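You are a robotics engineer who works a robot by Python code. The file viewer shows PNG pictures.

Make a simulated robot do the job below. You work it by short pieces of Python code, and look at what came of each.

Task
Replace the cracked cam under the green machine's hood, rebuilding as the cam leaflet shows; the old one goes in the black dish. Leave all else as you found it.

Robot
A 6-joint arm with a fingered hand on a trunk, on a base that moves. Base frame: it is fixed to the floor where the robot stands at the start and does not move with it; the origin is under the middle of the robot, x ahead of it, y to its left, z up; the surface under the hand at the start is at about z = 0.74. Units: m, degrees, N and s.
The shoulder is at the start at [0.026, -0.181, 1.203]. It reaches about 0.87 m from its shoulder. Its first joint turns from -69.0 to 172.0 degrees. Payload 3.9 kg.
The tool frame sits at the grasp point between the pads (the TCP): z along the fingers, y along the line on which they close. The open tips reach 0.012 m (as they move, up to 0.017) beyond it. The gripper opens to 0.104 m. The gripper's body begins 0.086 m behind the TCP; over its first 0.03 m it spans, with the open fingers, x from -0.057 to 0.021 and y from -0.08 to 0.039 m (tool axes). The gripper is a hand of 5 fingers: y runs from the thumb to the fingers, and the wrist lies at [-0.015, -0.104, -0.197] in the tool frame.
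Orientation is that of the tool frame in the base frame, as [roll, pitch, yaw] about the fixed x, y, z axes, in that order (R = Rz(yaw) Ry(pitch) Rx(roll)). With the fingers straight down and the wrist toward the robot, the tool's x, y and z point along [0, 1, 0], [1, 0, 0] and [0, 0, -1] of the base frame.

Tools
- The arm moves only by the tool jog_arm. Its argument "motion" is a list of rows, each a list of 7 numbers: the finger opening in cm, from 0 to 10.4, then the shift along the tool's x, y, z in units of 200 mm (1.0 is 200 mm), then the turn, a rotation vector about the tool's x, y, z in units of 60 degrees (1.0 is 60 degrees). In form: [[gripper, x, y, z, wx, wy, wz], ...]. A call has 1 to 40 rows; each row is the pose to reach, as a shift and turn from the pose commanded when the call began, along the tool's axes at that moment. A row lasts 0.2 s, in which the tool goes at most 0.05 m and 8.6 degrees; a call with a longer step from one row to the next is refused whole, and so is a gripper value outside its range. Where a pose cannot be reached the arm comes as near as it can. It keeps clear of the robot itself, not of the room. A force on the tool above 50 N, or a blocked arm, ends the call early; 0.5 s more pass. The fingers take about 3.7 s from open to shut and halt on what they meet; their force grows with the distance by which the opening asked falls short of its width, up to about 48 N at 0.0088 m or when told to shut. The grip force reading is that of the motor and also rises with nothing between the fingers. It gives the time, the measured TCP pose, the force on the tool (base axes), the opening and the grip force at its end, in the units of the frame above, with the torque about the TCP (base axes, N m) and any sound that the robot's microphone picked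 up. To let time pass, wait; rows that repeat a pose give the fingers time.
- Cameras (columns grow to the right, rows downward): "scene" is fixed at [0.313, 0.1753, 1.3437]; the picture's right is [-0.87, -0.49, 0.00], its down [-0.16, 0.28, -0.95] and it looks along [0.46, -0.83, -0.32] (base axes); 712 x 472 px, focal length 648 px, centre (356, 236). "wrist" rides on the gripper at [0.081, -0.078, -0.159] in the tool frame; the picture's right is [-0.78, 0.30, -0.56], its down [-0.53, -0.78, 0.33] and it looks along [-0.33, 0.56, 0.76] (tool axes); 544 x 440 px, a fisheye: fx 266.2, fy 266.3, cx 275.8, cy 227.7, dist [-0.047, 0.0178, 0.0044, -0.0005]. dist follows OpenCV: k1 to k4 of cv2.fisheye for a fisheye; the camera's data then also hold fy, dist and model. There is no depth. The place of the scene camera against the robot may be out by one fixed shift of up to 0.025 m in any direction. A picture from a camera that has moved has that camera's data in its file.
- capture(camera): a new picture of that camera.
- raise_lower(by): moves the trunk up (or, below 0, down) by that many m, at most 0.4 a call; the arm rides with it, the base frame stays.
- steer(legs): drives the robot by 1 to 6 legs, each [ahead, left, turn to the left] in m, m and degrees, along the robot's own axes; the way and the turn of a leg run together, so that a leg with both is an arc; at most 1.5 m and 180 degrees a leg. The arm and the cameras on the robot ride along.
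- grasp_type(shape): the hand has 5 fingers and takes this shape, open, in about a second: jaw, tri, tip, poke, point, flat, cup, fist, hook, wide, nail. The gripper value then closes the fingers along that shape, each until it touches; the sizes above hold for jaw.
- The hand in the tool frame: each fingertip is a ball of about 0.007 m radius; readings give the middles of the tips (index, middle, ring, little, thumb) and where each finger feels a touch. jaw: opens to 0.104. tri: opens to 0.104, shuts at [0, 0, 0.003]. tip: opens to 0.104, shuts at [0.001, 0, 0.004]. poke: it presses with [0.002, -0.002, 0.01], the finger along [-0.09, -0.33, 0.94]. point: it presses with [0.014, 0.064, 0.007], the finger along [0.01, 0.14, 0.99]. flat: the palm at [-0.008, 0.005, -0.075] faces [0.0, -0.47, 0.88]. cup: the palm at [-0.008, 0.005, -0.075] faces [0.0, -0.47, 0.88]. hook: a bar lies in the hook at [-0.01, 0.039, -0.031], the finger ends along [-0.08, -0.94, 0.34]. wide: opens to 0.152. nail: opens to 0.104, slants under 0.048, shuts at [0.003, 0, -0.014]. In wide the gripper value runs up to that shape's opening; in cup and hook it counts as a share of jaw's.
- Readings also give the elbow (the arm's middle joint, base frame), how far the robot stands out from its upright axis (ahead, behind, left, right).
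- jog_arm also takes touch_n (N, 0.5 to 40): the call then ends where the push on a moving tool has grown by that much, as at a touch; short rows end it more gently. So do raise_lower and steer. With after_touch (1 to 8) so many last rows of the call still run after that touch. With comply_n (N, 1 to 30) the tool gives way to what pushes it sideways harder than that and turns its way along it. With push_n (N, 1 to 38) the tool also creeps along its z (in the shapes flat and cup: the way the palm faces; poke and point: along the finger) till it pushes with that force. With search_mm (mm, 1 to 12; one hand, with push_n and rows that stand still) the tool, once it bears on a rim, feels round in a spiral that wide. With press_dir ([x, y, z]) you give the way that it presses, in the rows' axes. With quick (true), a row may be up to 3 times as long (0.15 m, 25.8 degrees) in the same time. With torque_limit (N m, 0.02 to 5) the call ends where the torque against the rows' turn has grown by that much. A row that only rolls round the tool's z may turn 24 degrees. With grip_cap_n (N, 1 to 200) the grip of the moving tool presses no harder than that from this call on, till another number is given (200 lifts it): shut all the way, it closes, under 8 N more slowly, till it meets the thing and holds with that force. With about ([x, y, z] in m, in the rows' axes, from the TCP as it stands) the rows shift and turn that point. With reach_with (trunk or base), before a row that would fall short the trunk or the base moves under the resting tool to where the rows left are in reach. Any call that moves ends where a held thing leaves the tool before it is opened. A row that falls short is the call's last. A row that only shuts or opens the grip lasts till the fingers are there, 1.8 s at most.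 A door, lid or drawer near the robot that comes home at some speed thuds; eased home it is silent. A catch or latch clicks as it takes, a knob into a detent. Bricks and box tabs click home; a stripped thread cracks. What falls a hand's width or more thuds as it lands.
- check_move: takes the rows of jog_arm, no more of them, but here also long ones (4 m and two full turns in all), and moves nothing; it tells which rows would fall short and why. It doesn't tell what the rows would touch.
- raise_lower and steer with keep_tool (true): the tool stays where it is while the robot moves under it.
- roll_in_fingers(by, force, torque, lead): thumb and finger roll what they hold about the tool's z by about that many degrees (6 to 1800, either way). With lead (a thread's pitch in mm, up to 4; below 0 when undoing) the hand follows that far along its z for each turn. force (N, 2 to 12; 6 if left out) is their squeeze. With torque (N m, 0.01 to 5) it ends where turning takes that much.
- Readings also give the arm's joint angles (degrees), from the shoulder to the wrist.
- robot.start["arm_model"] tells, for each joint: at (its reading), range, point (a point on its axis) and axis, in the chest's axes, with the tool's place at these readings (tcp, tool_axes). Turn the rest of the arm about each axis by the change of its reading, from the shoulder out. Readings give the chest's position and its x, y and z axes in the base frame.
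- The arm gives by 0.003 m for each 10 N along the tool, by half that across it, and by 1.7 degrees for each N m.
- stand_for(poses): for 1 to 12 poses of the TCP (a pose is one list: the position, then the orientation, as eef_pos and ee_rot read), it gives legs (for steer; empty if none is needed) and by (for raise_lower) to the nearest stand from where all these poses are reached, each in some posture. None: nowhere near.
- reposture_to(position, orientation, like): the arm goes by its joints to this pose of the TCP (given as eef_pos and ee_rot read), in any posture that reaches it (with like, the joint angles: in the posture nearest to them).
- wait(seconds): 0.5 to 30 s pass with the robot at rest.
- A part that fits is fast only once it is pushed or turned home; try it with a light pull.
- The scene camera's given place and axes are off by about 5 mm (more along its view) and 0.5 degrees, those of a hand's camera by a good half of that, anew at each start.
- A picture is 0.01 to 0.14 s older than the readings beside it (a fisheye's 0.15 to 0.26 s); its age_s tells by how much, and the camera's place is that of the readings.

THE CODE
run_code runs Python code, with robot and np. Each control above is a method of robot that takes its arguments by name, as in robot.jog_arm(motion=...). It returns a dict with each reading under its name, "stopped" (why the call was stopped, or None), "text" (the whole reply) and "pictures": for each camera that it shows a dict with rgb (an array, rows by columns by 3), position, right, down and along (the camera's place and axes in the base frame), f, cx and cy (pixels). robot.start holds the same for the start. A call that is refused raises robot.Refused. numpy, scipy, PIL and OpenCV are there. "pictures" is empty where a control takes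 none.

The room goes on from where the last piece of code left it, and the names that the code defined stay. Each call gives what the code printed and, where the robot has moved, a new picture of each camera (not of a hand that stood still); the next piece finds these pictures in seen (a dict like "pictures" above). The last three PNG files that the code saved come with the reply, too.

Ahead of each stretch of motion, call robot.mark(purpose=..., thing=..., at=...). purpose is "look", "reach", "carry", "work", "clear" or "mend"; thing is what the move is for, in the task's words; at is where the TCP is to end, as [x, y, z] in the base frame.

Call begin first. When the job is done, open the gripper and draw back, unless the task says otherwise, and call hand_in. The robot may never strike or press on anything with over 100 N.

Request:
begin()

```text
The code runs in /workdir/runs/start0.
time: 0.0
eef_pos: [0.4606, -0.3647, 1.0642]
ee_rot: [-179.9, 0.1, 90.1]
contact_force: [-0.6, 0.7, -0.1]
torque: [-0.02, -0.01, -0.02]
gripper_width: 0.1039
gripper_force: 0.0
shape: jaw
fingertips: [[0.0062, 0.0576, 0.0031], [-0.0108, 0.0593, 0.0033], [-0.0282, 0.0586, 0.0001], [-0.0425, 0.0567, -0.0187], [0.0001, -0.0592, 0.0026]]
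joint angles: [31.2, 53.6, 0.0, 126.6, 54.4, -102.8, 29.3]
elbow: [0.1452, -0.4463, 1.0418]
trunk travel left (down, up): [-0.308, 0.149]
robot x, y, heading: [-0.0028, -0.0007, 0.1]
stands out: [0.537, 0.284, 0.284, 0.532]
chest position: [-0.0119, -0.0046, 1.2046]
chest axes: [[0.9982, 0.0002, -0.0604], [0.0, 1.0, 0.0035], [0.0604, -0.0035, 0.9982]]
at 0 s; pictures: scene, wrist
```

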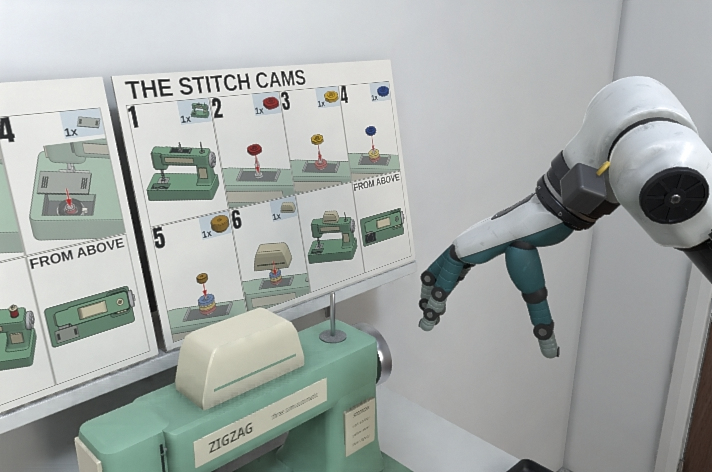

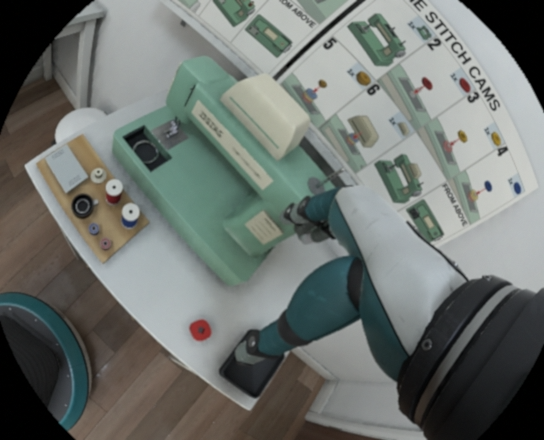

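```python
import numpy as np, cv2
from PIL import Image
print(robot.start.keys())
for k,v in robot.start.items():
    if k not in('pictures','text'): print(k,v)
P=robot.start['pictures']
for c in P:
    print(c,{k:v for k,v in P[c].items() if k!='rgb'})
def crop(p,box,s,name):
    im=Image.fromarray(p['rgb']).crop(box)
    im=im.resize((int(im.width*s),int(im.height*s)),Image.BICUBIC); im.save(name)
crop(P['scene'],(110,50,430,360),4,'a.png')
crop(P['wrist'],(0,0,544,440),2.5,'b.png')
```

```text
dict_keys(['stopped', 'text', 'time', 'eef_pos', 'ee_rot', 'contact_force', 'torque', 'gripper_width', 'gripper_force', 'shape', 'fingertips', 'joint angles', 'elbow', 'trunk travel left (down, up)', 'robot x, y, heading', 'stands out', 'chest position', 'chest axes', 'pictures', 'arm_model'])
stopped None
time 0.0
eef_pos [0.4606, -0.3647, 1.0642]
ee_rot [-179.9, 0.1, 90.1]
contact_force [-0.6, 0.7, -0.1]
torque [-0.02, -0.01, -0.02]
gripper_width 0.1039
gripper_force 0.0
shape jaw
fingertips [[0.0062, 0.0576, 0.0031], [-0.0108, 0.0593, 0.0033], [-0.0282, 0.0586, 0.0001], [-0.0425, 0.0567, -0.0187], [0.0001, -0.0592, 0.0026]]
joint angles [31.2, 53.6, 0.0, 126.6, 54.4, -102.8, 29.3]
elbow [0.1452, -0.4463, 1.0418]
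trunk travel left (down, up) [-0.308, 0.149]
robot x, y, heading [-0.0028, -0.0007, 0.1]
stands out [0.537, 0.284, 0.284, 0.532]
chest position [-0.0119, -0.0046, 1.2046]
chest axes [[0.9982, 0.0002, -0.0604], [0.0, 1.0, 0.0035], [0.0604, -0.0035, 0.9982]]
arm_model {'at': [31.15, 53.56, 0.0, 126.58, 54.37, -102.81, 29.33], 'range': [[-66.0, 170.0], [-23.0, 147.0], [0.0, 0.0], [2.0, 144.0], [-164.0, 164.0], [-115.0, 115.0], [-172.0, 172.0]], 'point': [[0.0388, -0.1073, 0.0014], [0.0388, -0.177, 0.0017], [0.0693, -0.2571, -0.0485], [0.1661, -0.4438, -0.1501], [0.2375, -0.4164, -0.0834], [0.3643, -0.3708, 0.0843], [0.4, -0.3711, 0.0425]], 'axis': [[-0.0002, -1.0, 0.0035], [-0.8553, -0.0016, -0.5181], [0.0, 0.0, 0.0], [-0.4169, -0.5914, 0.6902], [0.5036, 0.4819, 0.7171], [0.3721, -0.8701, 0.3233], [0.6487, -0.0054, -0.761]], 'slides': [False, False, False, False, False, False, False], 'tcp': [0.4804, -0.3571, -0.1064], 'tool_axes': [[0.0008, 1.0, -0.0064], [0.9982, -0.0004, 0.06], [0.06, -0.0064, -0.9982]]}
scene {'position': array([0.313 , 0.1753, 1.3437]), 'right': array([-0.8722, -0.4892,  0.    ]), 'down': array([-0.157 ,  0.28  , -0.9471]), 'along': array([ 0.4633, -0.826 , -0.3211]), 'f': 648.4, 'cx': 356.0, 'cy': 236.0, 'age_s': 0.078}
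wrist {'position': array([ 0.383 , -0.2834,  1.2256]), 'right': array([ 0.297 , -0.7765,  0.5557]), 'down': array([-0.7772, -0.5347, -0.3318]), 'along': array([ 0.5548, -0.3333, -0.7623]), 'f': 266.2, 'cx': 275.8, 'cy': 227.7, 'fy': 266.3, 'dist': array([-0.047 ,  0.0178,  0.0044, -0.0005]), 'model': 'fisheye', 'age_s': 0.231}
at 0 s; pictures: a.png, b.png
```

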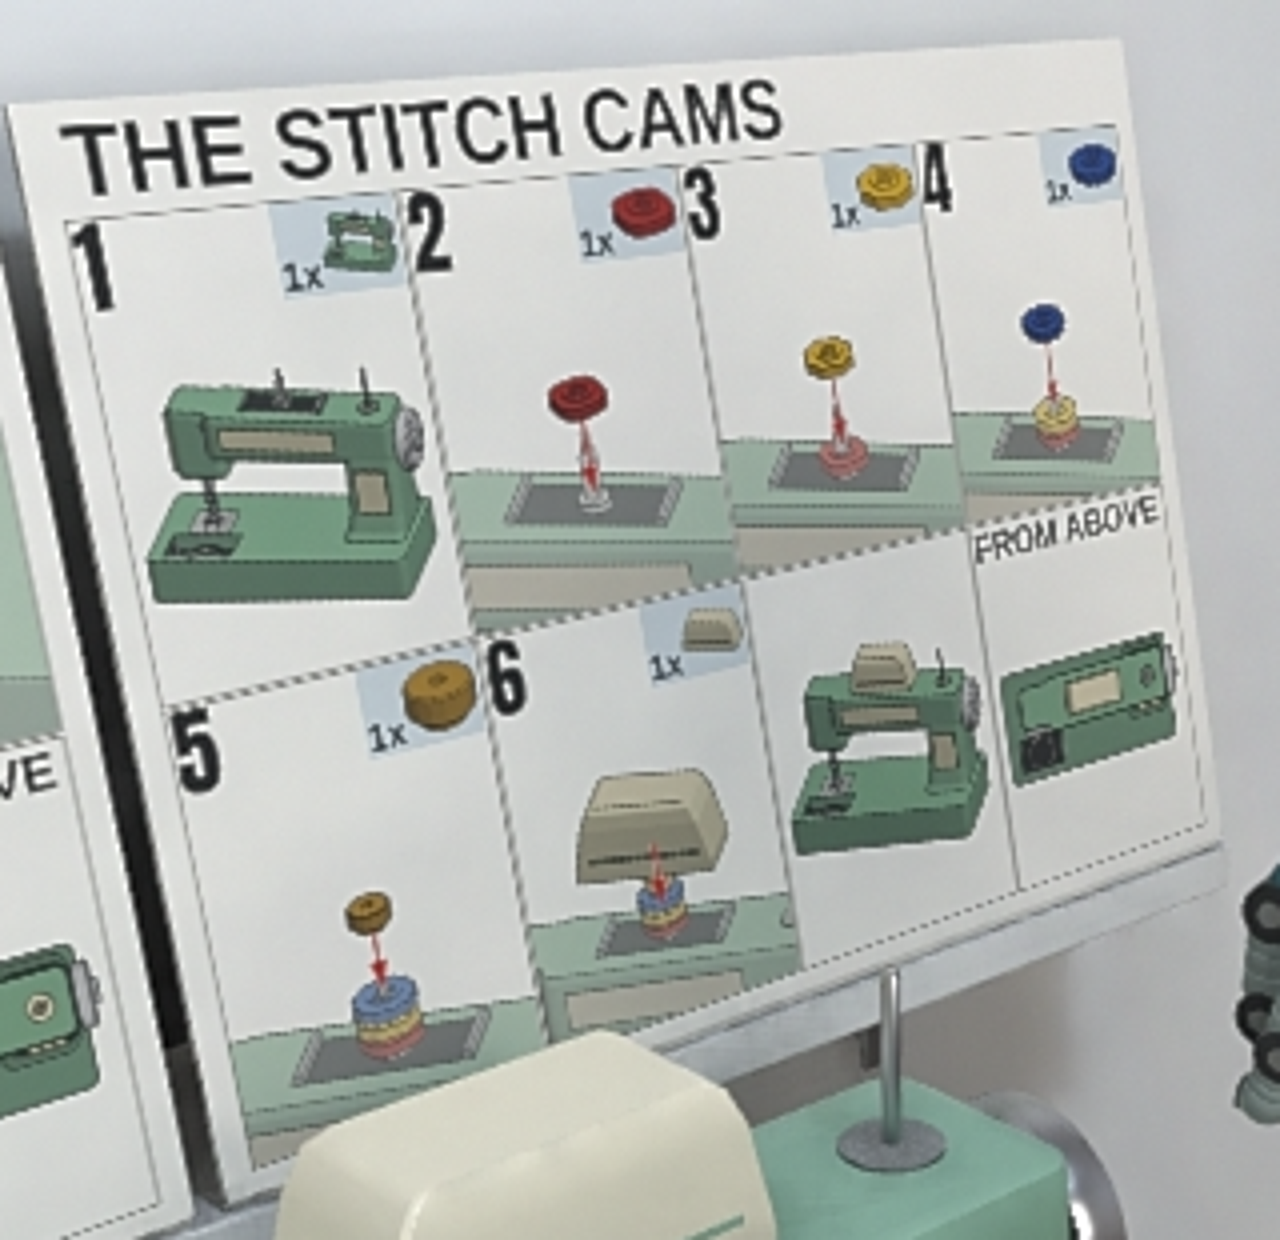

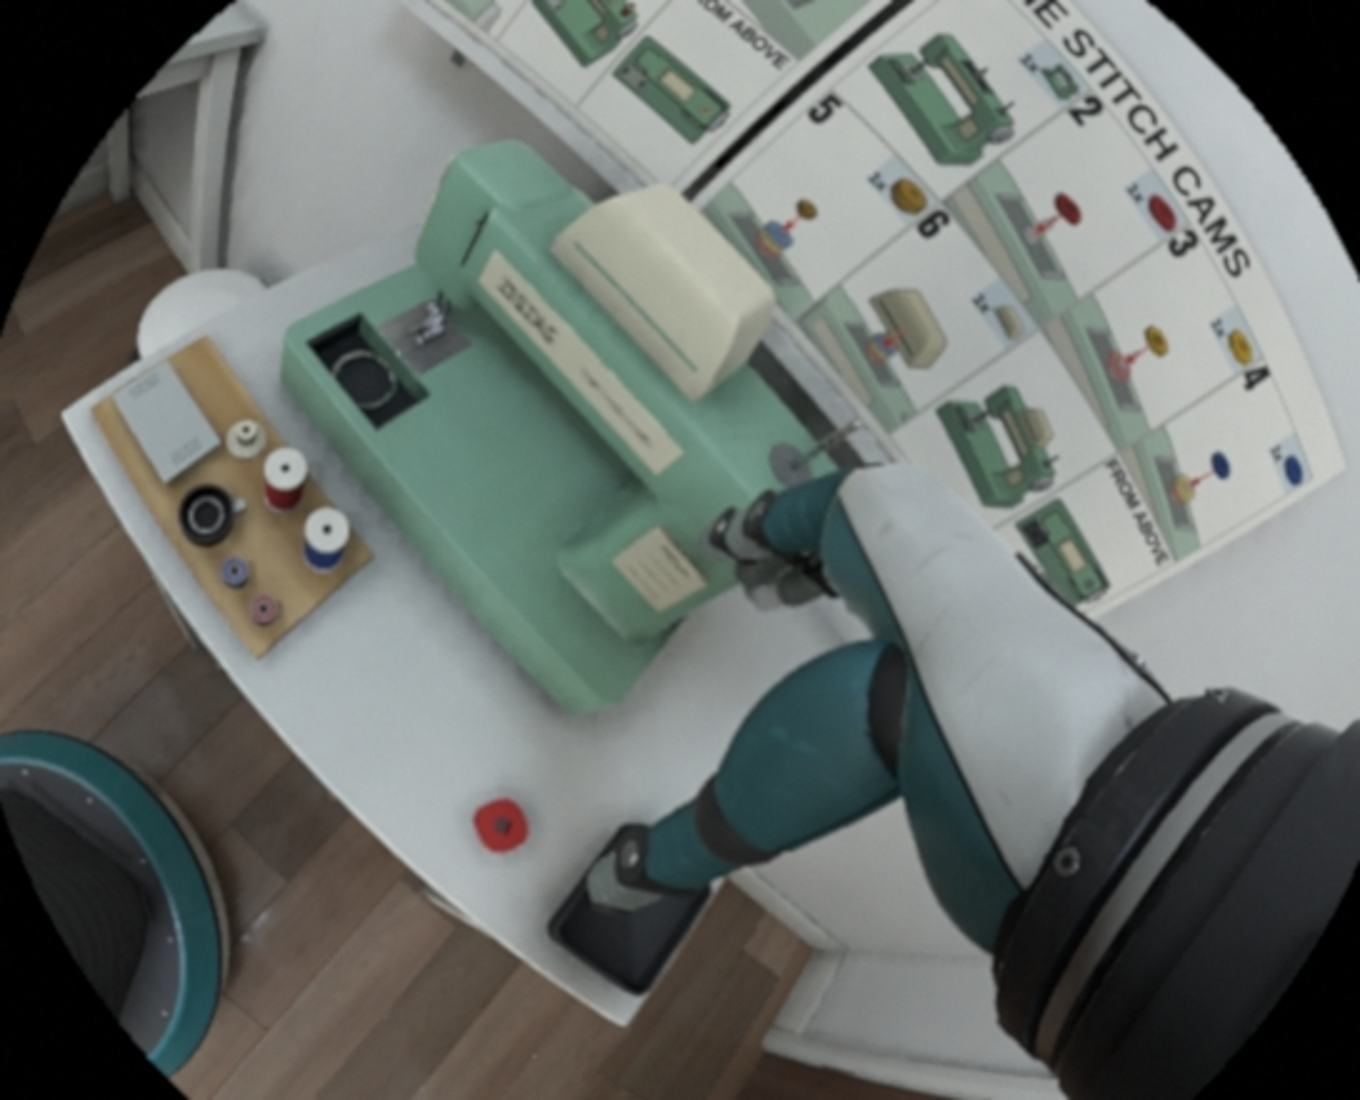

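```python
from scipy.spatial.transform import Rotation as Rot
def ray(p,u,v):
    if p.get('model')=='fisheye':
        K=np.array([[p['f'],0,p['cx']],[0,p['fy'],p['cy']],[0,0,1]])
        xd=(u-p['cx'])/p['f']; yd=(v-p['cy'])/p['fy']; rd=np.hypot(xd,yd); k=p['dist']
        th=rd
        for _ in range(20):
            f=th*(1+k[0]*th**2+k[1]*th**4+k[2]*th**6+k[3]*th**8)-rd
            th-=f/(1+3*k[0]*th**2+5*k[1]*th**4+7*k[2]*th**6+9*k[3]*th**8)
        s=np.sin(th)/rd if rd>1e-9 else 1
        c=np.array([xd*s,yd*s,np.cos(th)])
    else:
        c=np.array([(u-p['cx'])/p['f'],(v-p['cy'])/p['f'],1])
    d=c[0]*np.array(p['right'])+c[1]*np.array(p['down'])+c[2]*np.array(p['along'])
    return np.array(p['position']),d/np.linalg.norm(d)
def proj(p,X):
    X=np.atleast_2d(X)-np.array(p['position'])
    x=X@np.array(p['right']);y=X@np.array(p['down']);z=X@np.array(p['along'])
    if p.get('model')=='fisheye':
        r=np.hypot(x,y);th=np.arctan2(r,z);k=p['dist']
        td=th*(1+k[0]*th**2+k[1]*th**4+k[2]*th**6+k[3]*th**8)
        return np.stack([p['cx']+p['f']*td*x/(r+1e-12),p['cy']+p['fy']*td*y/(r+1e-12)],-1)
    return np.stack([p['cx']+p['f']*x/z,p['cy']+p['f']*y/z],-1)
def onz(p,u,v,z):
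    o,d=ray(p,u,v);return o+d*(z-o[2])/d[2]
def tri(obs):
    A=np.zeros((3,3));b=np.zeros(3);R=[]
    for p,u,v in obs:
        o,d=ray(p,u,v);M=np.eye(3)-np.outer(d,d);A+=M;b+=M@o;R.append((o,M))
    X=np.linalg.solve(A,b)
    return X,[round(float(np.linalg.norm(M@(X-o))),4) for o,M in R]
def ortho(p,z,xr,yr,res,name=None,grid=0.05):
    # top view: up = +x, left = +y
    xs=np.arange(xr[1],xr[0],-res);ys=np.arange(yr[1],yr[0],-res)
    X,Y=np.meshgrid(xs,ys,indexing='ij')
    uv=proj(p,np.stack([X.ravel(),Y.ravel(),np.full(X.size,z)],-1)).astype(np.float32)
    im=cv2.remap(p['rgb'],uv[:,0].reshape(X.shape),uv[:,1].reshape(X.shape),cv2.INTER_CUBIC)
    im=np.ascontiguousarray(im)
    if grid:
        ov=im.copy()
        for gx in np.arange(np.ceil(xr[0]/grid)*grid,xr[1],grid):
            r=int(round((xr[1]-gx)/res));cv2.line(ov,(0,r),(im.shape[1],r),(255,255,0),1);cv2.putText(im,'%.3f'%gx,(2,r-2),0,0.45,(255,0,255),1);cv2.putText(ov,'%.3f'%gx,(2,r-2),0,0.45,(255,0,255),1)
        for gy in np.arange(np.ceil(yr[0]/grid)*grid,yr[1],grid):
            c=int(round((yr[1]-gy)/res));cv2.line(ov,(c,0),(c,im.shape[0]),(255,255,0),1);cv2.putText(im,'%.3f'%gy,(c+2,12),0,0.45,(255,0,255),1);cv2.putText(ov,'%.3f'%gy,(c+2,12),0,0.45,(255,0,255),1)
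        im=cv2.addWeighted(im,0.65,ov,0.35,0)
    if name: Image.fromarray(im).save(name)
    return im
def gcrop(p,box,s,name,step=10,pts=None):
    im=Image.fromarray(p['rgb']).crop(box)
    im=np.array(im.resize((int(im.width*s),int(im.height*s)),Image.BICUBIC))
    for u in range((box[0]//step+1)*step,box[2],step):
        c=int((u-box[0]+.5)*s);cv2.line(im,(c,0),(c,8),(255,0,255),1);cv2.putText(im,str(u),(c-12,20),0,0.4,(255,0,255),1)
    for v in range((box[1]//step+1)*step,box[3],step):
        c=int((v-box[1]+.5)*s);cv2.line(im,(0,c),(8,c),(255,0,255),1);cv2.putText(im,str(v),(10,c+4),0,0.4,(255,0,255),1)
    if pts is not None:
        for u,v in proj(p,np.array(pts)):
            cv2.circle(im,(int((u-box[0]+.5)*s),int((v-box[1]+.5)*s)),2,(255,0,255),-1)
    Image.fromarray(im).save(name)
np.set_printoptions(precision=4,suppress=True)
S0=P['scene'];W0=P['wrist']
ortho(W0,0.74,(0.2,0.9),(-0.6,0.4),0.001,'a.png')
gcrop(S0,(160,280,400,472),5,'b.png')
gcrop(W0,(190,55,360,215),7,'c.png')
```

```text
at 0 s; pictures: a.png, b.png, c.png
```

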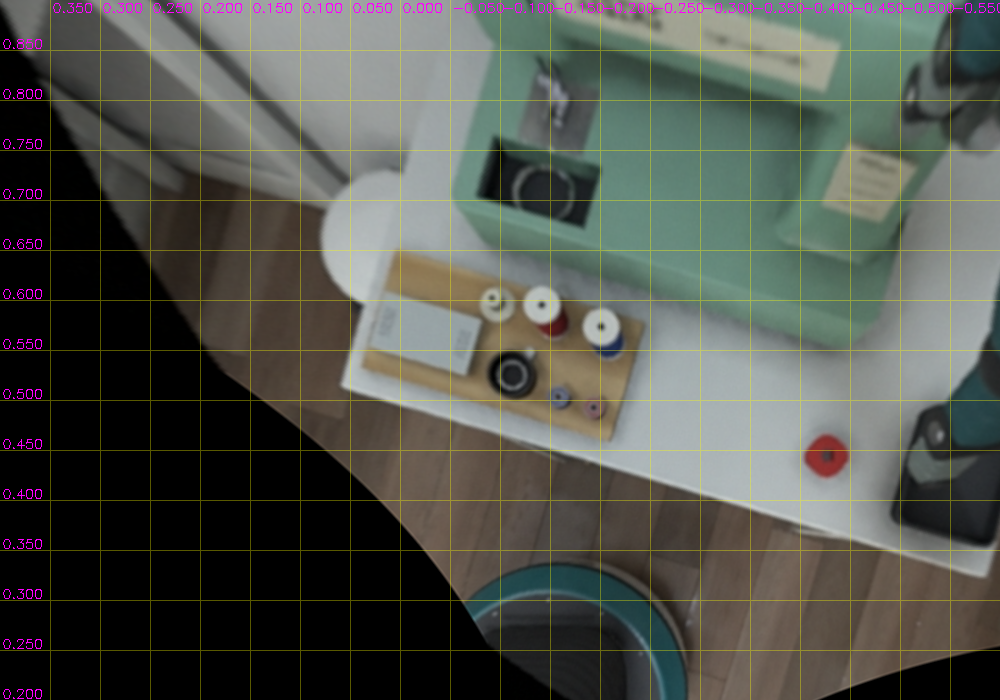

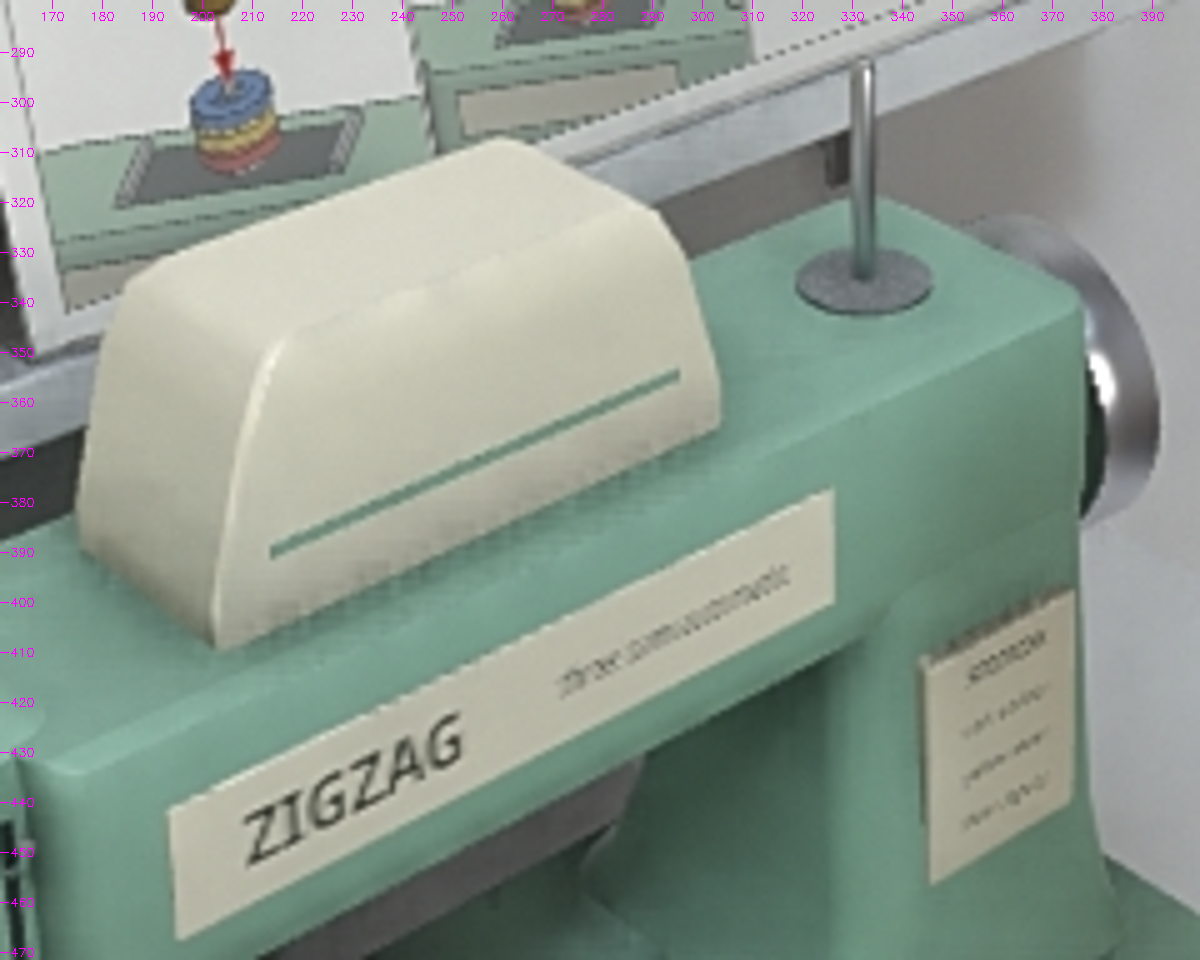

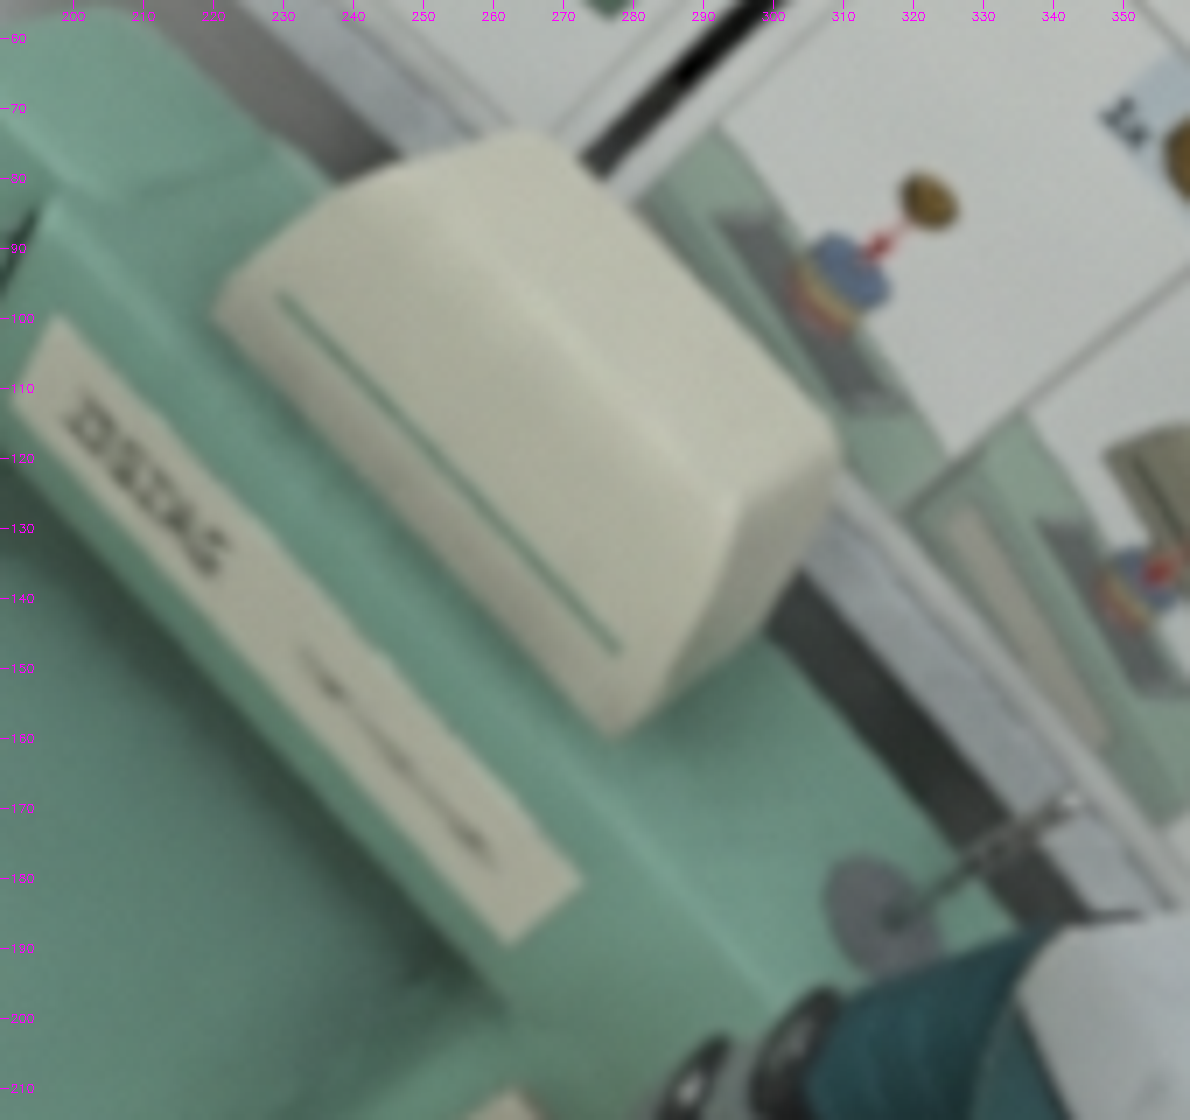

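```python
def sc(x,y): return (S0,160+x/5-.5,280+y/5-.5)
def wc(x,y): return (W0,190+x/7-.5,55+y/7-.5)
C={'stripeL':((270,555),(277,292)),'stripeR':((680,373),(622,655)),'labTL':((168,808),(60,314)),'labTR':((833,487),(584,882)),'labBR':((835,602),(511,946)),'labBL':((177,941),(10,398)),'pintop':((863,62),(1072,800)),'pinbase':((864,278),(890,917)),'hFLB':((222,650),(213,312)),'hFRB':((720,425),(612,742)),'hTFR':((648,208),(728,497)),'hTBR':((510,140),(835,435)),'hTBL':((140,275),(530,130))}
for k,(a,b) in C.items(): print(k,*tri([sc(*a),wc(*b)]))
def Rm(rpy): return Rot.from_euler('xyz',rpy,degrees=True).as_matrix()
def tips(r): return np.array(r['eef_pos'])+np.array(r['fingertips'])@Rm(r['ee_rot']).T
T=tips(robot.start);print(T)
gcrop(S0,(400,250,580,380),6,'a.png',pts=T)
gcrop(W0,(220,180,360,380),6,'b.png',pts=T)
gcrop(W0,(180,310,220,350),20,'c.png')
```

```text
stripeL [ 0.7082 -0.2438  0.9887] [0.0039, 0.0039]
stripeR [ 0.6818 -0.3489  0.9857] [0.0038, 0.0038]
labTL [ 0.7021 -0.2053  0.9554] [0.0047, 0.0047]
labTR [ 0.6568 -0.3733  0.9511] [0.0045, 0.0045]
labBR [ 0.6566 -0.3736  0.9208] [0.0046, 0.0046]
labBL [ 0.7017 -0.2042  0.9259] [0.0048, 0.0048]
pintop [ 0.6895 -0.439   1.0254] [0.0029, 0.0029]
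pinbase [ 0.6887 -0.4377  0.968 ] [0.0031, 0.0031]
hFLB [ 0.713  -0.2337  0.9709] [0.0042, 0.0042]
hFRB [ 0.6792 -0.3606  0.9673] [0.0041, 0.0041]
hTFR [ 0.6841 -0.3409  1.0302] [0.0025, 0.0025]
hTBR [ 0.7331 -0.3564  1.0287] [0.0025, 0.0025]
hTBL [ 0.7566 -0.2629  1.03  ] [0.0033, 0.0033]
[[ 0.5182 -0.3584  1.061 ]
 [ 0.5199 -0.3754  1.0608]
 [ 0.5192 -0.3928  1.064 ]
 [ 0.5174 -0.4071  1.0829]
 [ 0.4014 -0.3647  1.0617]]
at 0 s; pictures: a.png, b.png, c.png
```

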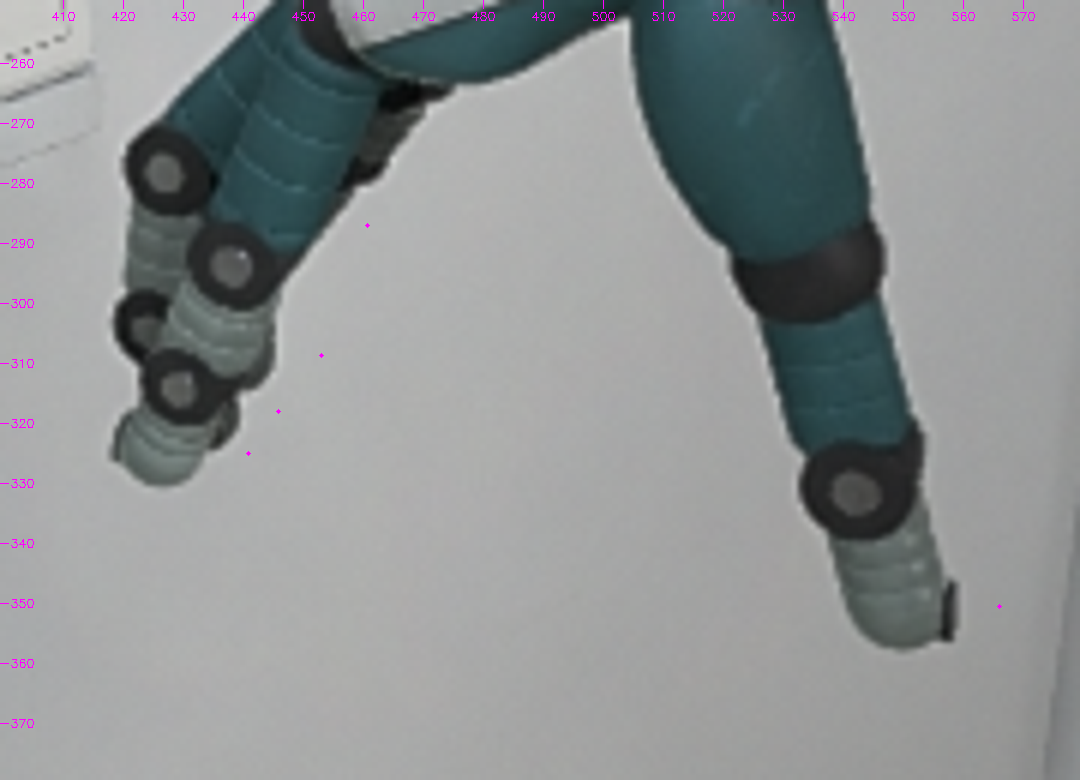

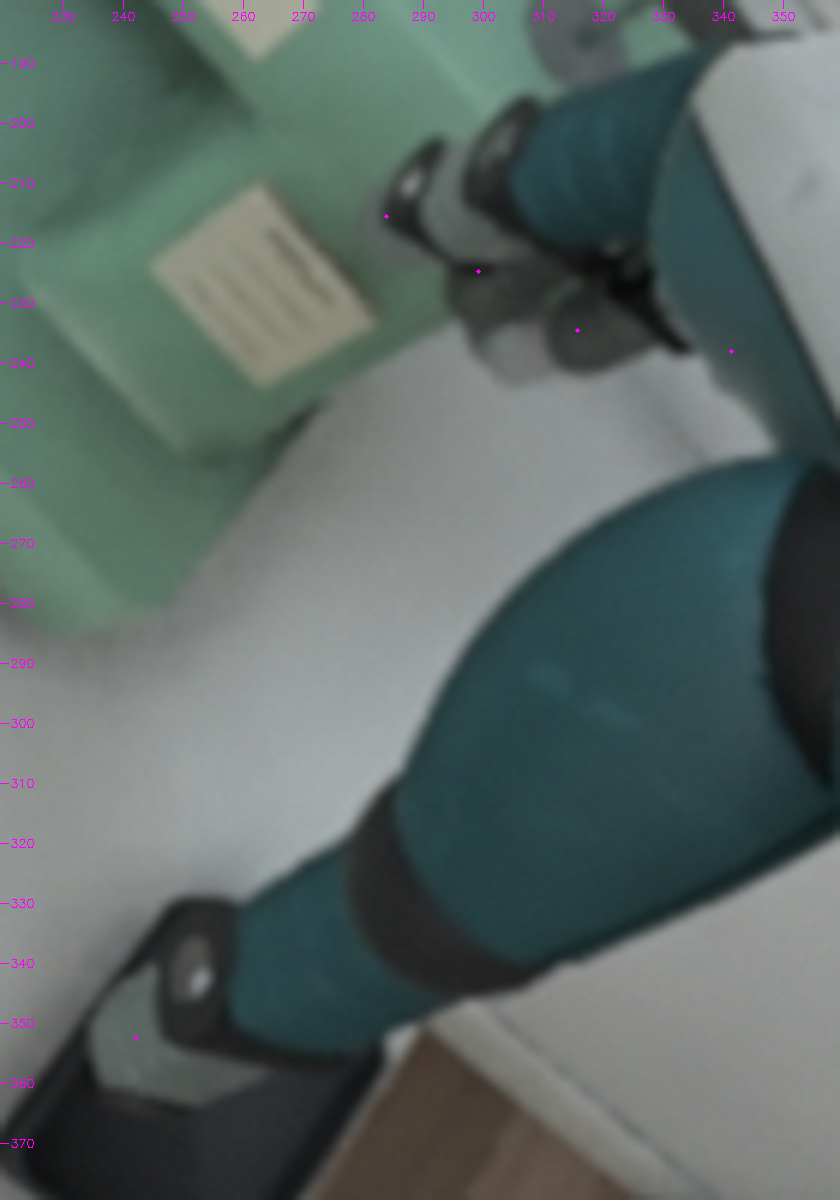

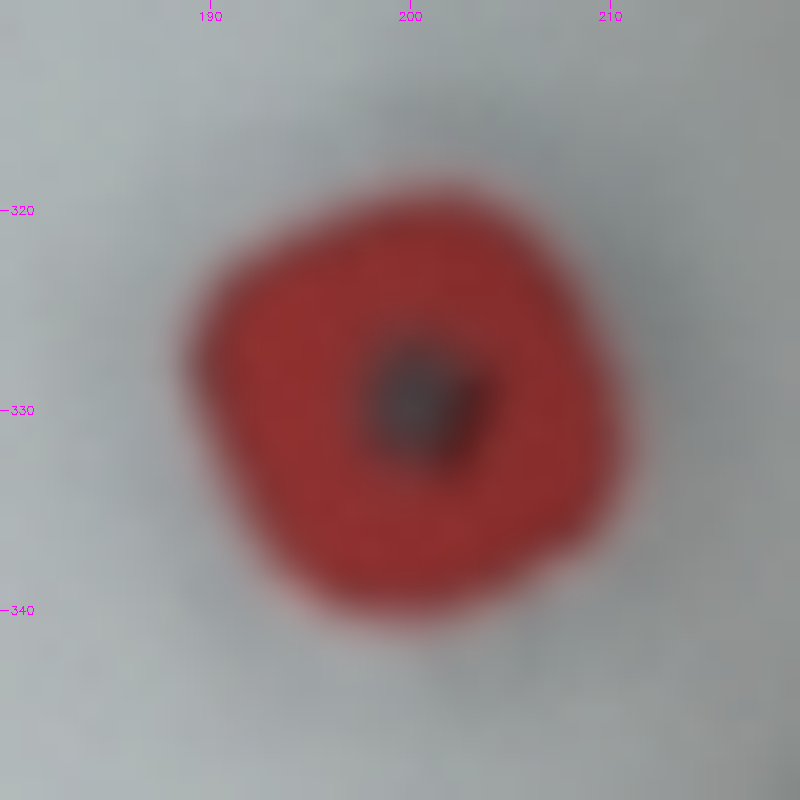

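```python
from scipy.optimize import least_squares
def adj(p,x):
    q=dict(p);R=Rot.from_rotvec(x[3:6]).as_matrix()
    q['position']=np.array(p['position'])+x[:3]
    for k in('right','down','along'): q[k]=R@np.array(p[k])
    return q
known=[(T[0],(426.3,324.0)),(T[4],(549.5,350.0))]
def res(x):
    s=adj(S0,x);r=[]
    for X,uv in known: r+=list((proj(s,X)[0]-uv)/1.0)
    for k,(a,b) in C.items():
        if k[0]=='h':continue
        o1,d1=ray(s,*sc(*a)[1:]);o2,d2=ray(*wc(*b));n=np.cross(d1,d2);n/=np.linalg.norm(n)
        r.append((o1-o2)@n/0.003)
    r+=list(x[:3]/0.014)+list(x[3:]/np.radians(0.4))
    return np.array(r)
f=least_squares(res,np.zeros(6));xs=f.x;print(xs,f.fun)
Sa=adj(S0,xs)
for k,(a,b) in C.items(): print(k,*tri([(Sa,*sc(*a)[1:]),wc(*b)]))
ortho(W0,0.97,(0.55,0.9),(-0.55,-0.1),0.0005,'a.png')
ortho(Sa,0.97,(0.55,0.9),(-0.55,-0.1),0.0005,'b.png')
ortho(W0,0.74,(0.25,0.9),(-0.75,0.1),0.0008,'c.png')
```

```text
[-0.0129 -0.0039  0.     -0.0016  0.0016 -0.0001] [ 0.0585  0.3448  0.0562 -0.233   0.0518 -0.0271  0.289  -0.0426 -0.2002
  0.1107  0.0009 -0.5057 -0.9198 -0.277   0.0026 -0.2361  0.2243 -0.0205]
stripeL [ 0.6935 -0.245   0.9949] [0.0001, 0.0001]
stripeR [ 0.6647 -0.3453  0.9948] [0.0, 0.0]
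labTL [ 0.6888 -0.2076  0.9612] [0.0004, 0.0004]
labTR [ 0.6405 -0.3687  0.9614] [0.0001, 0.0001]
labBR [ 0.641  -0.3694  0.9313] [0.0003, 0.0003]
labBL [ 0.6886 -0.2065  0.9321] [0.0002, 0.0002]
pintop [ 0.668  -0.4285  1.0362] [0.0, 0.0]
pinbase [ 0.6688 -0.4284  0.98  ] [0.0008, 0.0008]
hFLB [ 0.6986 -0.2351  0.9771] [0.0002, 0.0002]
hFRB [ 0.6623 -0.3566  0.977 ] [0.0, 0.0]
hTFR [ 0.6664 -0.3374  1.0382] [0.0007, 0.0007]
hTBR [ 0.7138 -0.3523  1.0366] [0.0002, 0.0002]
hTBL [ 0.7401 -0.2634  1.0356] [0.0005, 0.0005]
at 0 s; pictures: a.png, b.png, c.png
```

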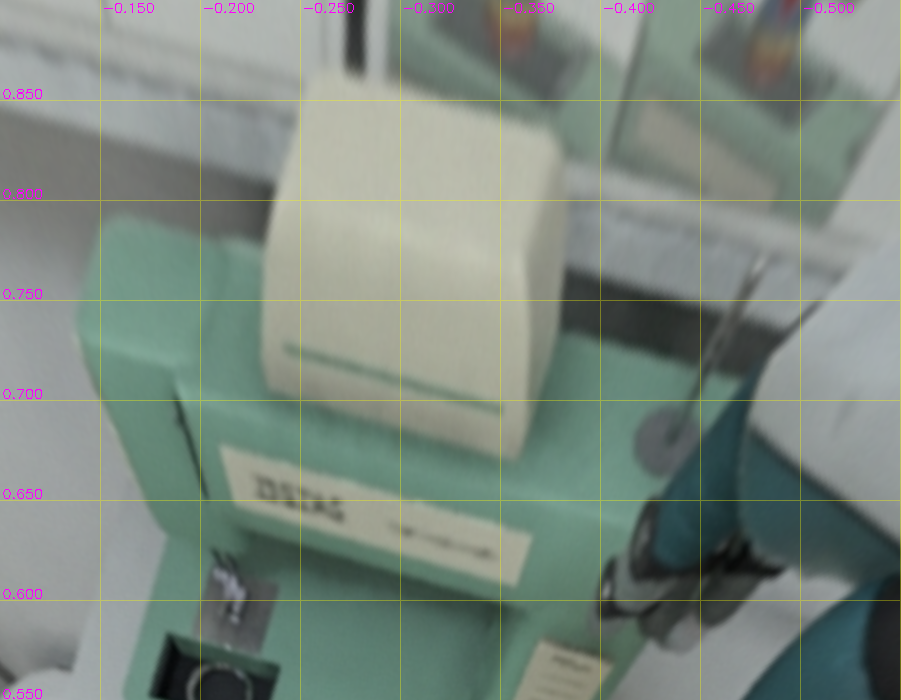

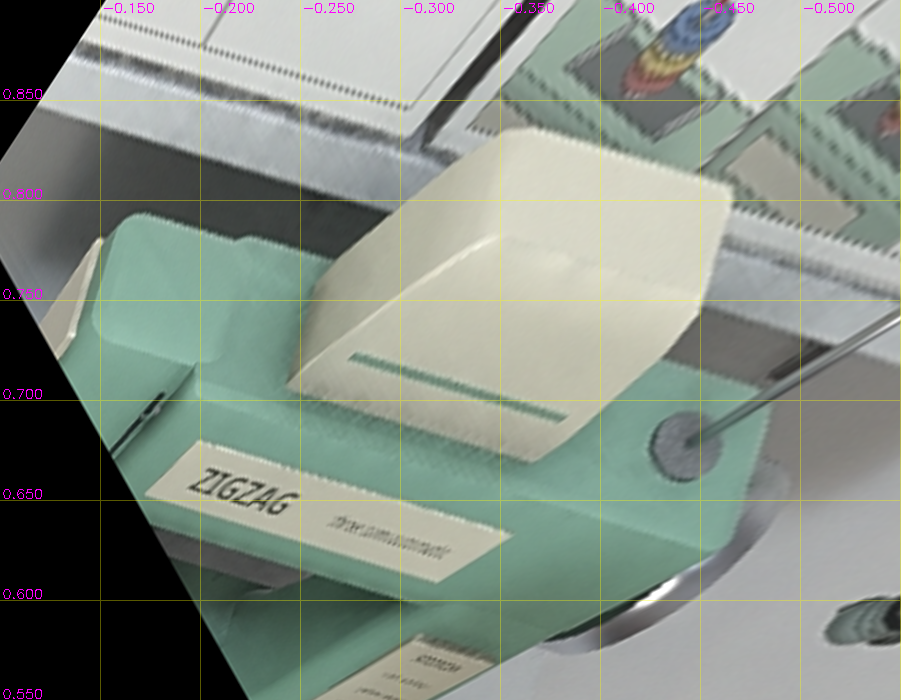

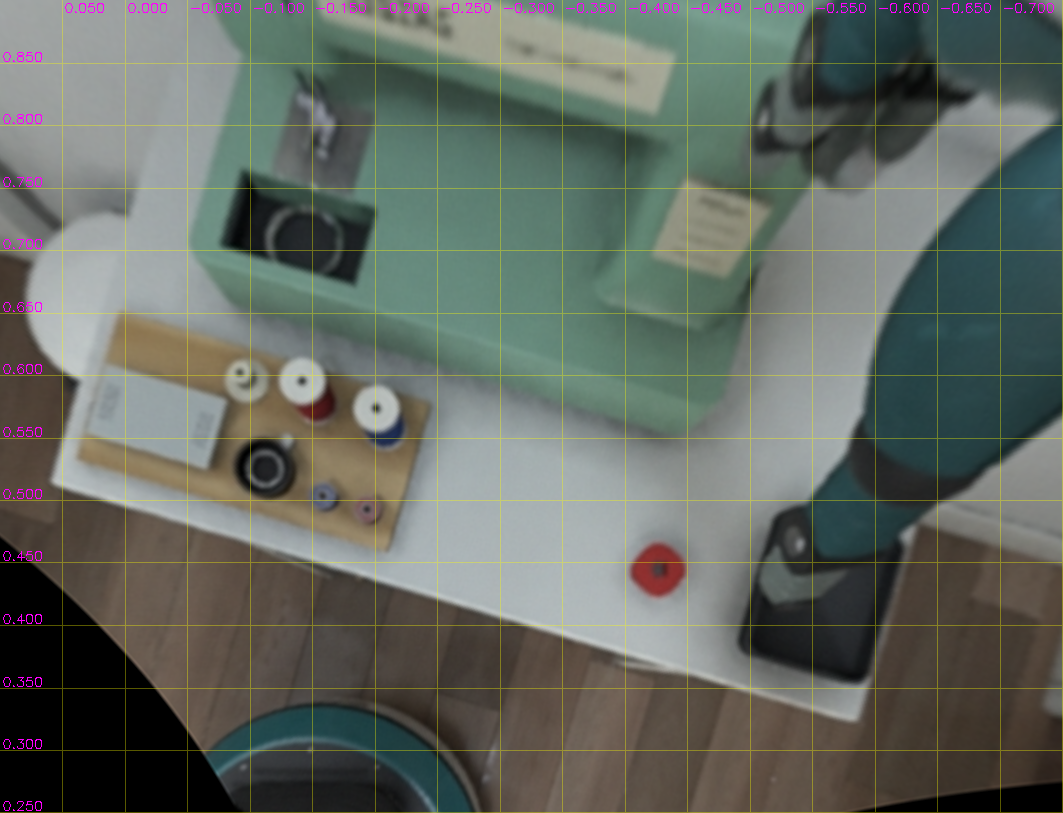

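```python
th=np.radians(-16.4);A=np.array([np.cos(th),np.sin(th),0]);L=np.array([-np.sin(th),np.cos(th),0]);Z=np.array([0,0,1.])
def wire(p,box,s,segs,name=None,col=(255,0,255)):
    im=Image.fromarray(p['rgb']).crop(box)
    im=np.array(im.resize((int(im.width*s),int(im.height*s)),Image.BICUBIC))
    for sg in segs:
        sg=np.array(sg);pts=np.concatenate([np.linspace(sg[i],sg[i+1],6) for i in range(len(sg)-1)])
        uv=(proj(p,pts)-box[:2]+.5)*s
        cv2.polylines(im,[np.round(uv*16).astype(np.int32)],False,col,1,cv2.LINE_AA,4)
    if name: Image.fromarray(im).save(name)
    return im
def rect(c,ha,hl): return [c+A*ha*i+L*hl*j for i,j in((1,1),(1,-1),(-1,-1),(-1,1),(1,1))]
fm=(np.array([0.6986,-0.2351,0.977])+[0.6623,-0.3566,0.977])/2
bl=onz(Sa,*sc(78,545)[1:],0.977);print((bl-fm)@A,(bl-fm)@L)
Hc=fm+A*0.031;print(Hc)
r0=rect(Hc,0.032,0.065);r1=rect(Hc+Z*0.062,0.024,0.05)
segs=[r0,r1]+[[a,b] for a,b in zip(r0,r1)]
wire(Sa,(160,280,340,430),6,segs,'a.png');wire(W0,(200,55,330,175),8,segs,'b.png')
for k,a,b in[('nut5',(201.7,277.8),(322.3,83)),('nut5icon',(219.5,223),(362.7,78)),('blue4',(370.3,130.3),(487.7,185.7)),('red2',(254,149),(426.8,83)),('blueicon',(382.7,90.7),(517,187.5))]:
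    X,e=tri([(Sa,*a),(W0,*b)]);print(k,X,e,(X-Hc)@A,(X-Hc)@L)
for k,uv,z in[('cam',(200,330),0.75),('tabFL',(24.5,165.5),.74),('tabFR',(250,410),.74),('trayFR',(103.5,263),.745),('trayBR',(149,221),.745),('dishFL',(219,372),.76),('dishFR',(256,398),.76),('bedFR',(230,286),.74)]:
    X=onz(W0,*uv,z);print(k,X,round((X-Hc)@A,4),round((X-Hc)@L,4))
```

```text
0.054750415055661555 0.06413205808977512
[ 0.7102 -0.3046  0.977 ]
nut5 [ 0.7888 -0.3411  1.061 ] [0.0001, 0.0001] 0.08569892122121413 -0.012798615592044442
nut5icon [ 0.7892 -0.3777  1.1162] [0.0002, 0.0002] 0.0963836606008333 -0.04778441173320367
blue4 [ 0.7267 -0.6314  1.1934] [0.0007, 0.0007] 0.10809389180246186 -0.30887572040693384
red2 [ 0.7855 -0.4436  1.1926] [0.0002, 0.0002] 0.11144073711889785 -0.1120567011273066
blueicon [ 0.7249 -0.6647  1.245 ] [0.0007, 0.0007] 0.11573003257866815 -0.3412759643821567
cam [ 0.4425 -0.4232  0.75  ] -0.2233 -0.1893
tabFL [0.5138 0.057  0.74  ] -0.2905 0.2915
tabFR [ 0.324  -0.5862  0.74  ] -0.2909 -0.3792
trayFR [ 0.4596 -0.2115  0.745 ] -0.2666 0.0186
trayBR [ 0.577  -0.2434  0.745 ] -0.145 0.0211
dishFL [ 0.3817 -0.4839  0.76  ] -0.2645 -0.2647
dishFR [ 0.355  -0.5774  0.76  ] -0.2638 -0.362
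bedFR [ 0.5526 -0.4475  0.74  ] -0.1108 -0.1816
at 0 s; pictures: a.png, b.png
```

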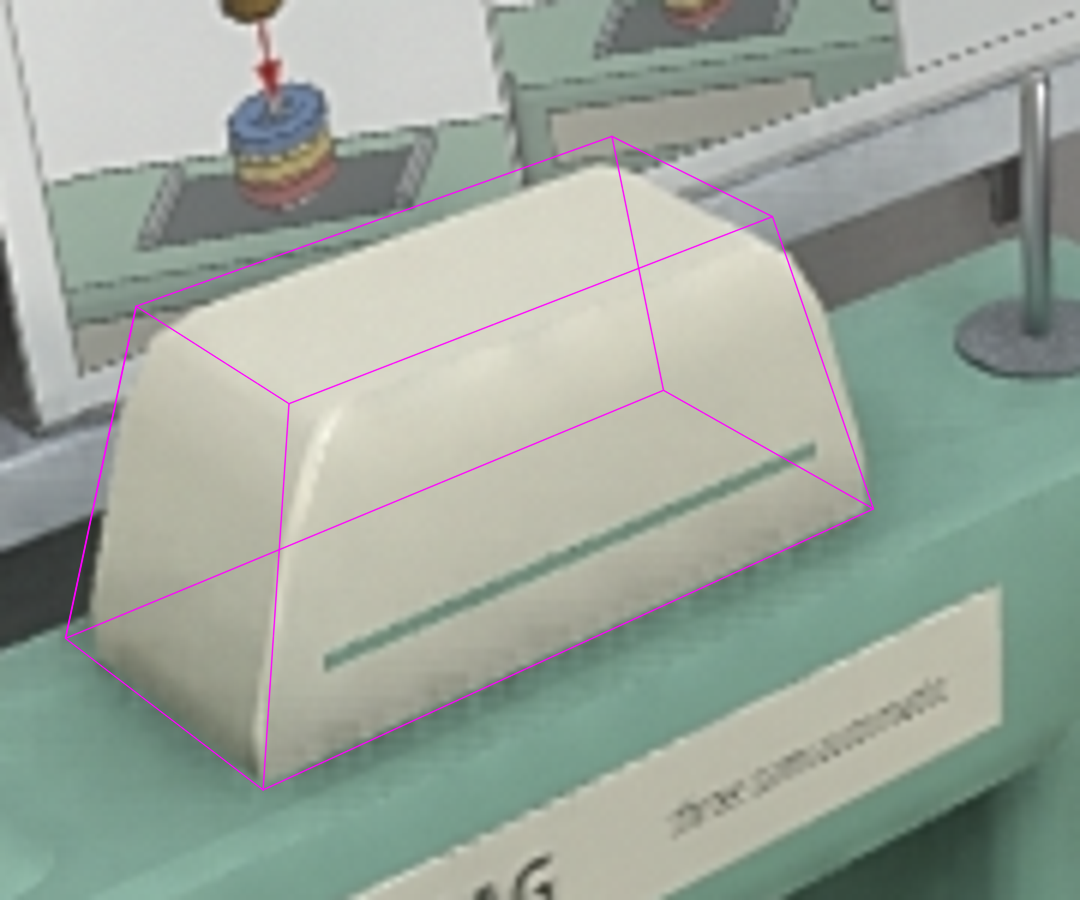

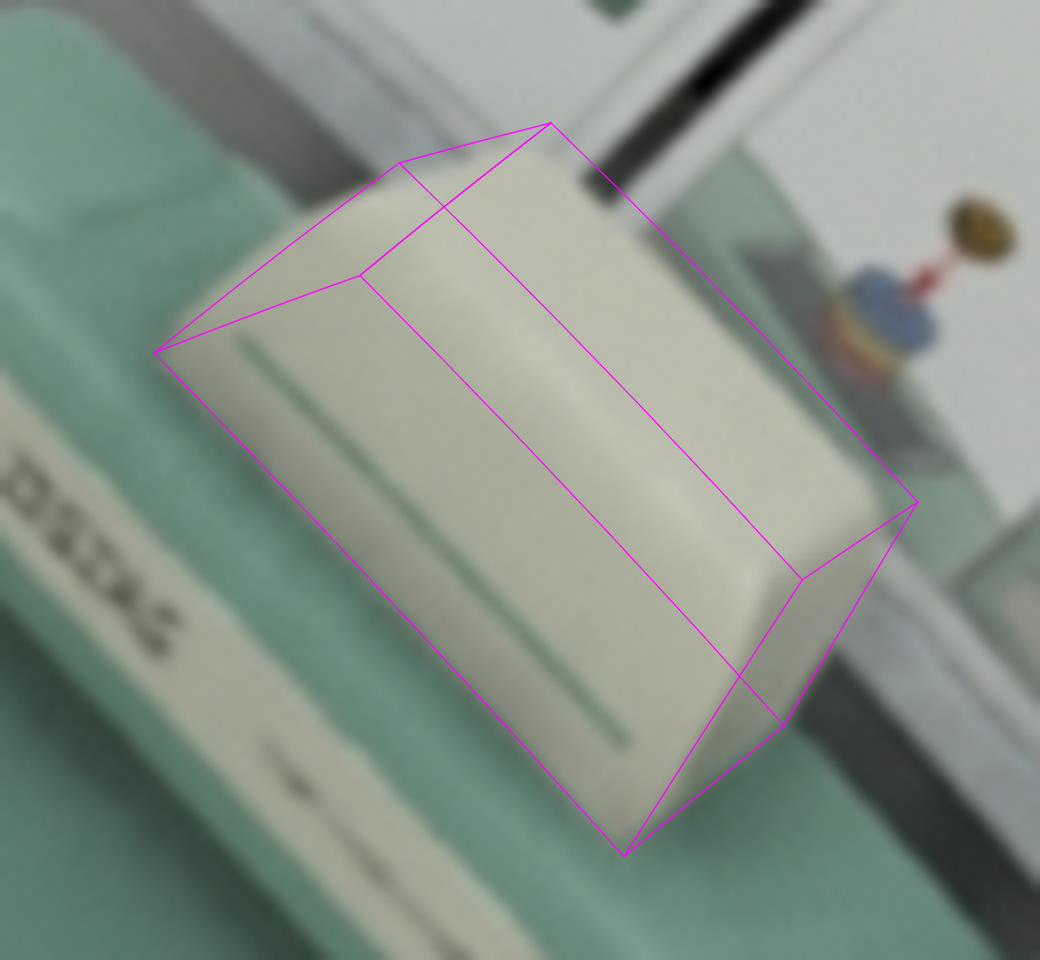

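```python
Hc=fm+A*0.028
def M(a,l,z): 
    X=Hc+A*a+L*l;X[2]=z;return X
def mc(X): X=np.array(X);return np.array([(X-Hc)@A,(X-Hc)@L,X[2]])
def Ry(yaw): return Rm([180,0,yaw])
class St: pass
st=St();st.p=np.array(robot.start['eef_pos']);st.R=Rm(robot.start['ee_rot']);st.g=10.4;st.r=robot.start
def row(p,R,g):
    return [float(g)]+list(map(float,st.R.T@(p-st.p)/0.2))+list(map(float,np.degrees(Rot.from_matrix(st.R.T@R).as_rotvec())/60))
def plan(wps,R=None,g=None,v=0.04,acc=0.012,blend=0.03,v0=None,v1=None,rspan=(0,1),gspan=(0,0.8),wmax=7.5):
    R=st.R if R is None else R; g=st.g if g is None else g
    pts=[st.p]+[np.array(w,float) for w in wps]
    path=[pts[0]]
    for i in range(1,len(pts)-1):
        a,b,c=pts[i-1],pts[i],pts[i+1];la=np.linalg.norm(b-a);lc=np.linalg.norm(c-b)
        bl=blend[i-1] if hasattr(blend,'__len__') else blend
        p0=b+(a-b)/la*min(bl,la/2);p1=b+(c-b)/lc*min(bl,lc/2)
        for t in np.linspace(0,1,12): path.append((1-t)**2*p0+2*t*(1-t)*b+t*t*p1)
    path.append(pts[-1]);path=np.array(path)
    s=np.r_[0,np.cumsum(np.linalg.norm(np.diff(path,axis=0),axis=1))];S=s[-1]
    rv=Rot.from_matrix(st.R.T@R).as_rotvec();ang=np.degrees(np.linalg.norm(rv))
    if ang>1e-3 and S>1e-4: v=min(v,S*(rspan[1]-rspan[0])*wmax/ang)
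    v0=acc if v0 is None else v0; v1=acc if v1 is None else v1
    n=max(1,int(np.ceil(ang/wmax)))
    while True:
        i=np.arange(n);w=np.minimum(v,np.minimum(v0+acc*i,v1+acc*(n-1-i)))
        if w.sum()>=S-1e-9: break
        n+=1
    u=np.cumsum(w)/w.sum();out=[]
    for t in u:
        p=np.array([np.interp(t*S,s,path[:,k]) for k in range(3)]) if S>1e-9 else pts[-1]
        tr=np.clip((t-rspan[0])/(rspan[1]-rspan[0]),0,1);tg=np.clip((t-gspan[0])/(gspan[1]-gspan[0]),0,1)
        out.append((p,st.R@Rot.from_rotvec(rv*tr).as_matrix(),g if tg>0 else st.g))
    return out
def show(r):
    skip=('text','pictures','joint angles','elbow','trunk travel left (down, up)','stands out','chest position','chest axes','robot x, y, heading','fingertips')
    print({k:v for k,v in r.items() if k not in skip},'mc',mc(r['eef_pos']))
def sync(r):
    st.r=r;st.p=np.array(r['eef_pos']);st.R=Rm(r['ee_rot'])
def run(poses,quiet=False,**kw):
    r=robot.jog_arm(motion=[row(*q) for q in poses],**kw);st.r=r;st.g=poses[-1][2]
    if r['stopped'] or any(k in kw for k in('push_n','comply_n')): sync(r)
    else: st.p,st.R=np.array(poses[-1][0]),poses[-1][1]
    if not quiet: show(r)
    return r
def chk(poses): print(robot.check_move(motion=[row(*q) for q in poses])['text'])
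R0=Ry(73.6)
chk([(M(0,0,1.075),R0,8),(M(0,0,1.01),R0,8),(M(0,0,0.985),R0,8),(M(0,0,1.11),R0,8),(M(-0.2,-0.05,1.09),R0,8),(M(-0.2,-0.05,0.77),R0,8),(M(-0.25,-0.05,0.745),R0,8),(M(-0.22,-0.19,0.745),R0,8),(M(-0.21,-0.31,0.76),R0,8)])
```

```text
would fall short: row 5, 6 (row 5: joint 5 at its end (1 is at the shoulder); short by 0.076 m and 0.0 degrees; another posture of the arm reaches the last pose; with reach_with the robot looks for a place from which the rows are in reach)
fingertips at the last pose, as now bent (base frame): [[0.476, -0.55, 0.759], [0.472, -0.567, 0.758], [0.467, -0.583, 0.762], [0.461, -0.597, 0.781], [0.362, -0.523, 0.76]]
at 0 s; pictures: scene, wrist
```

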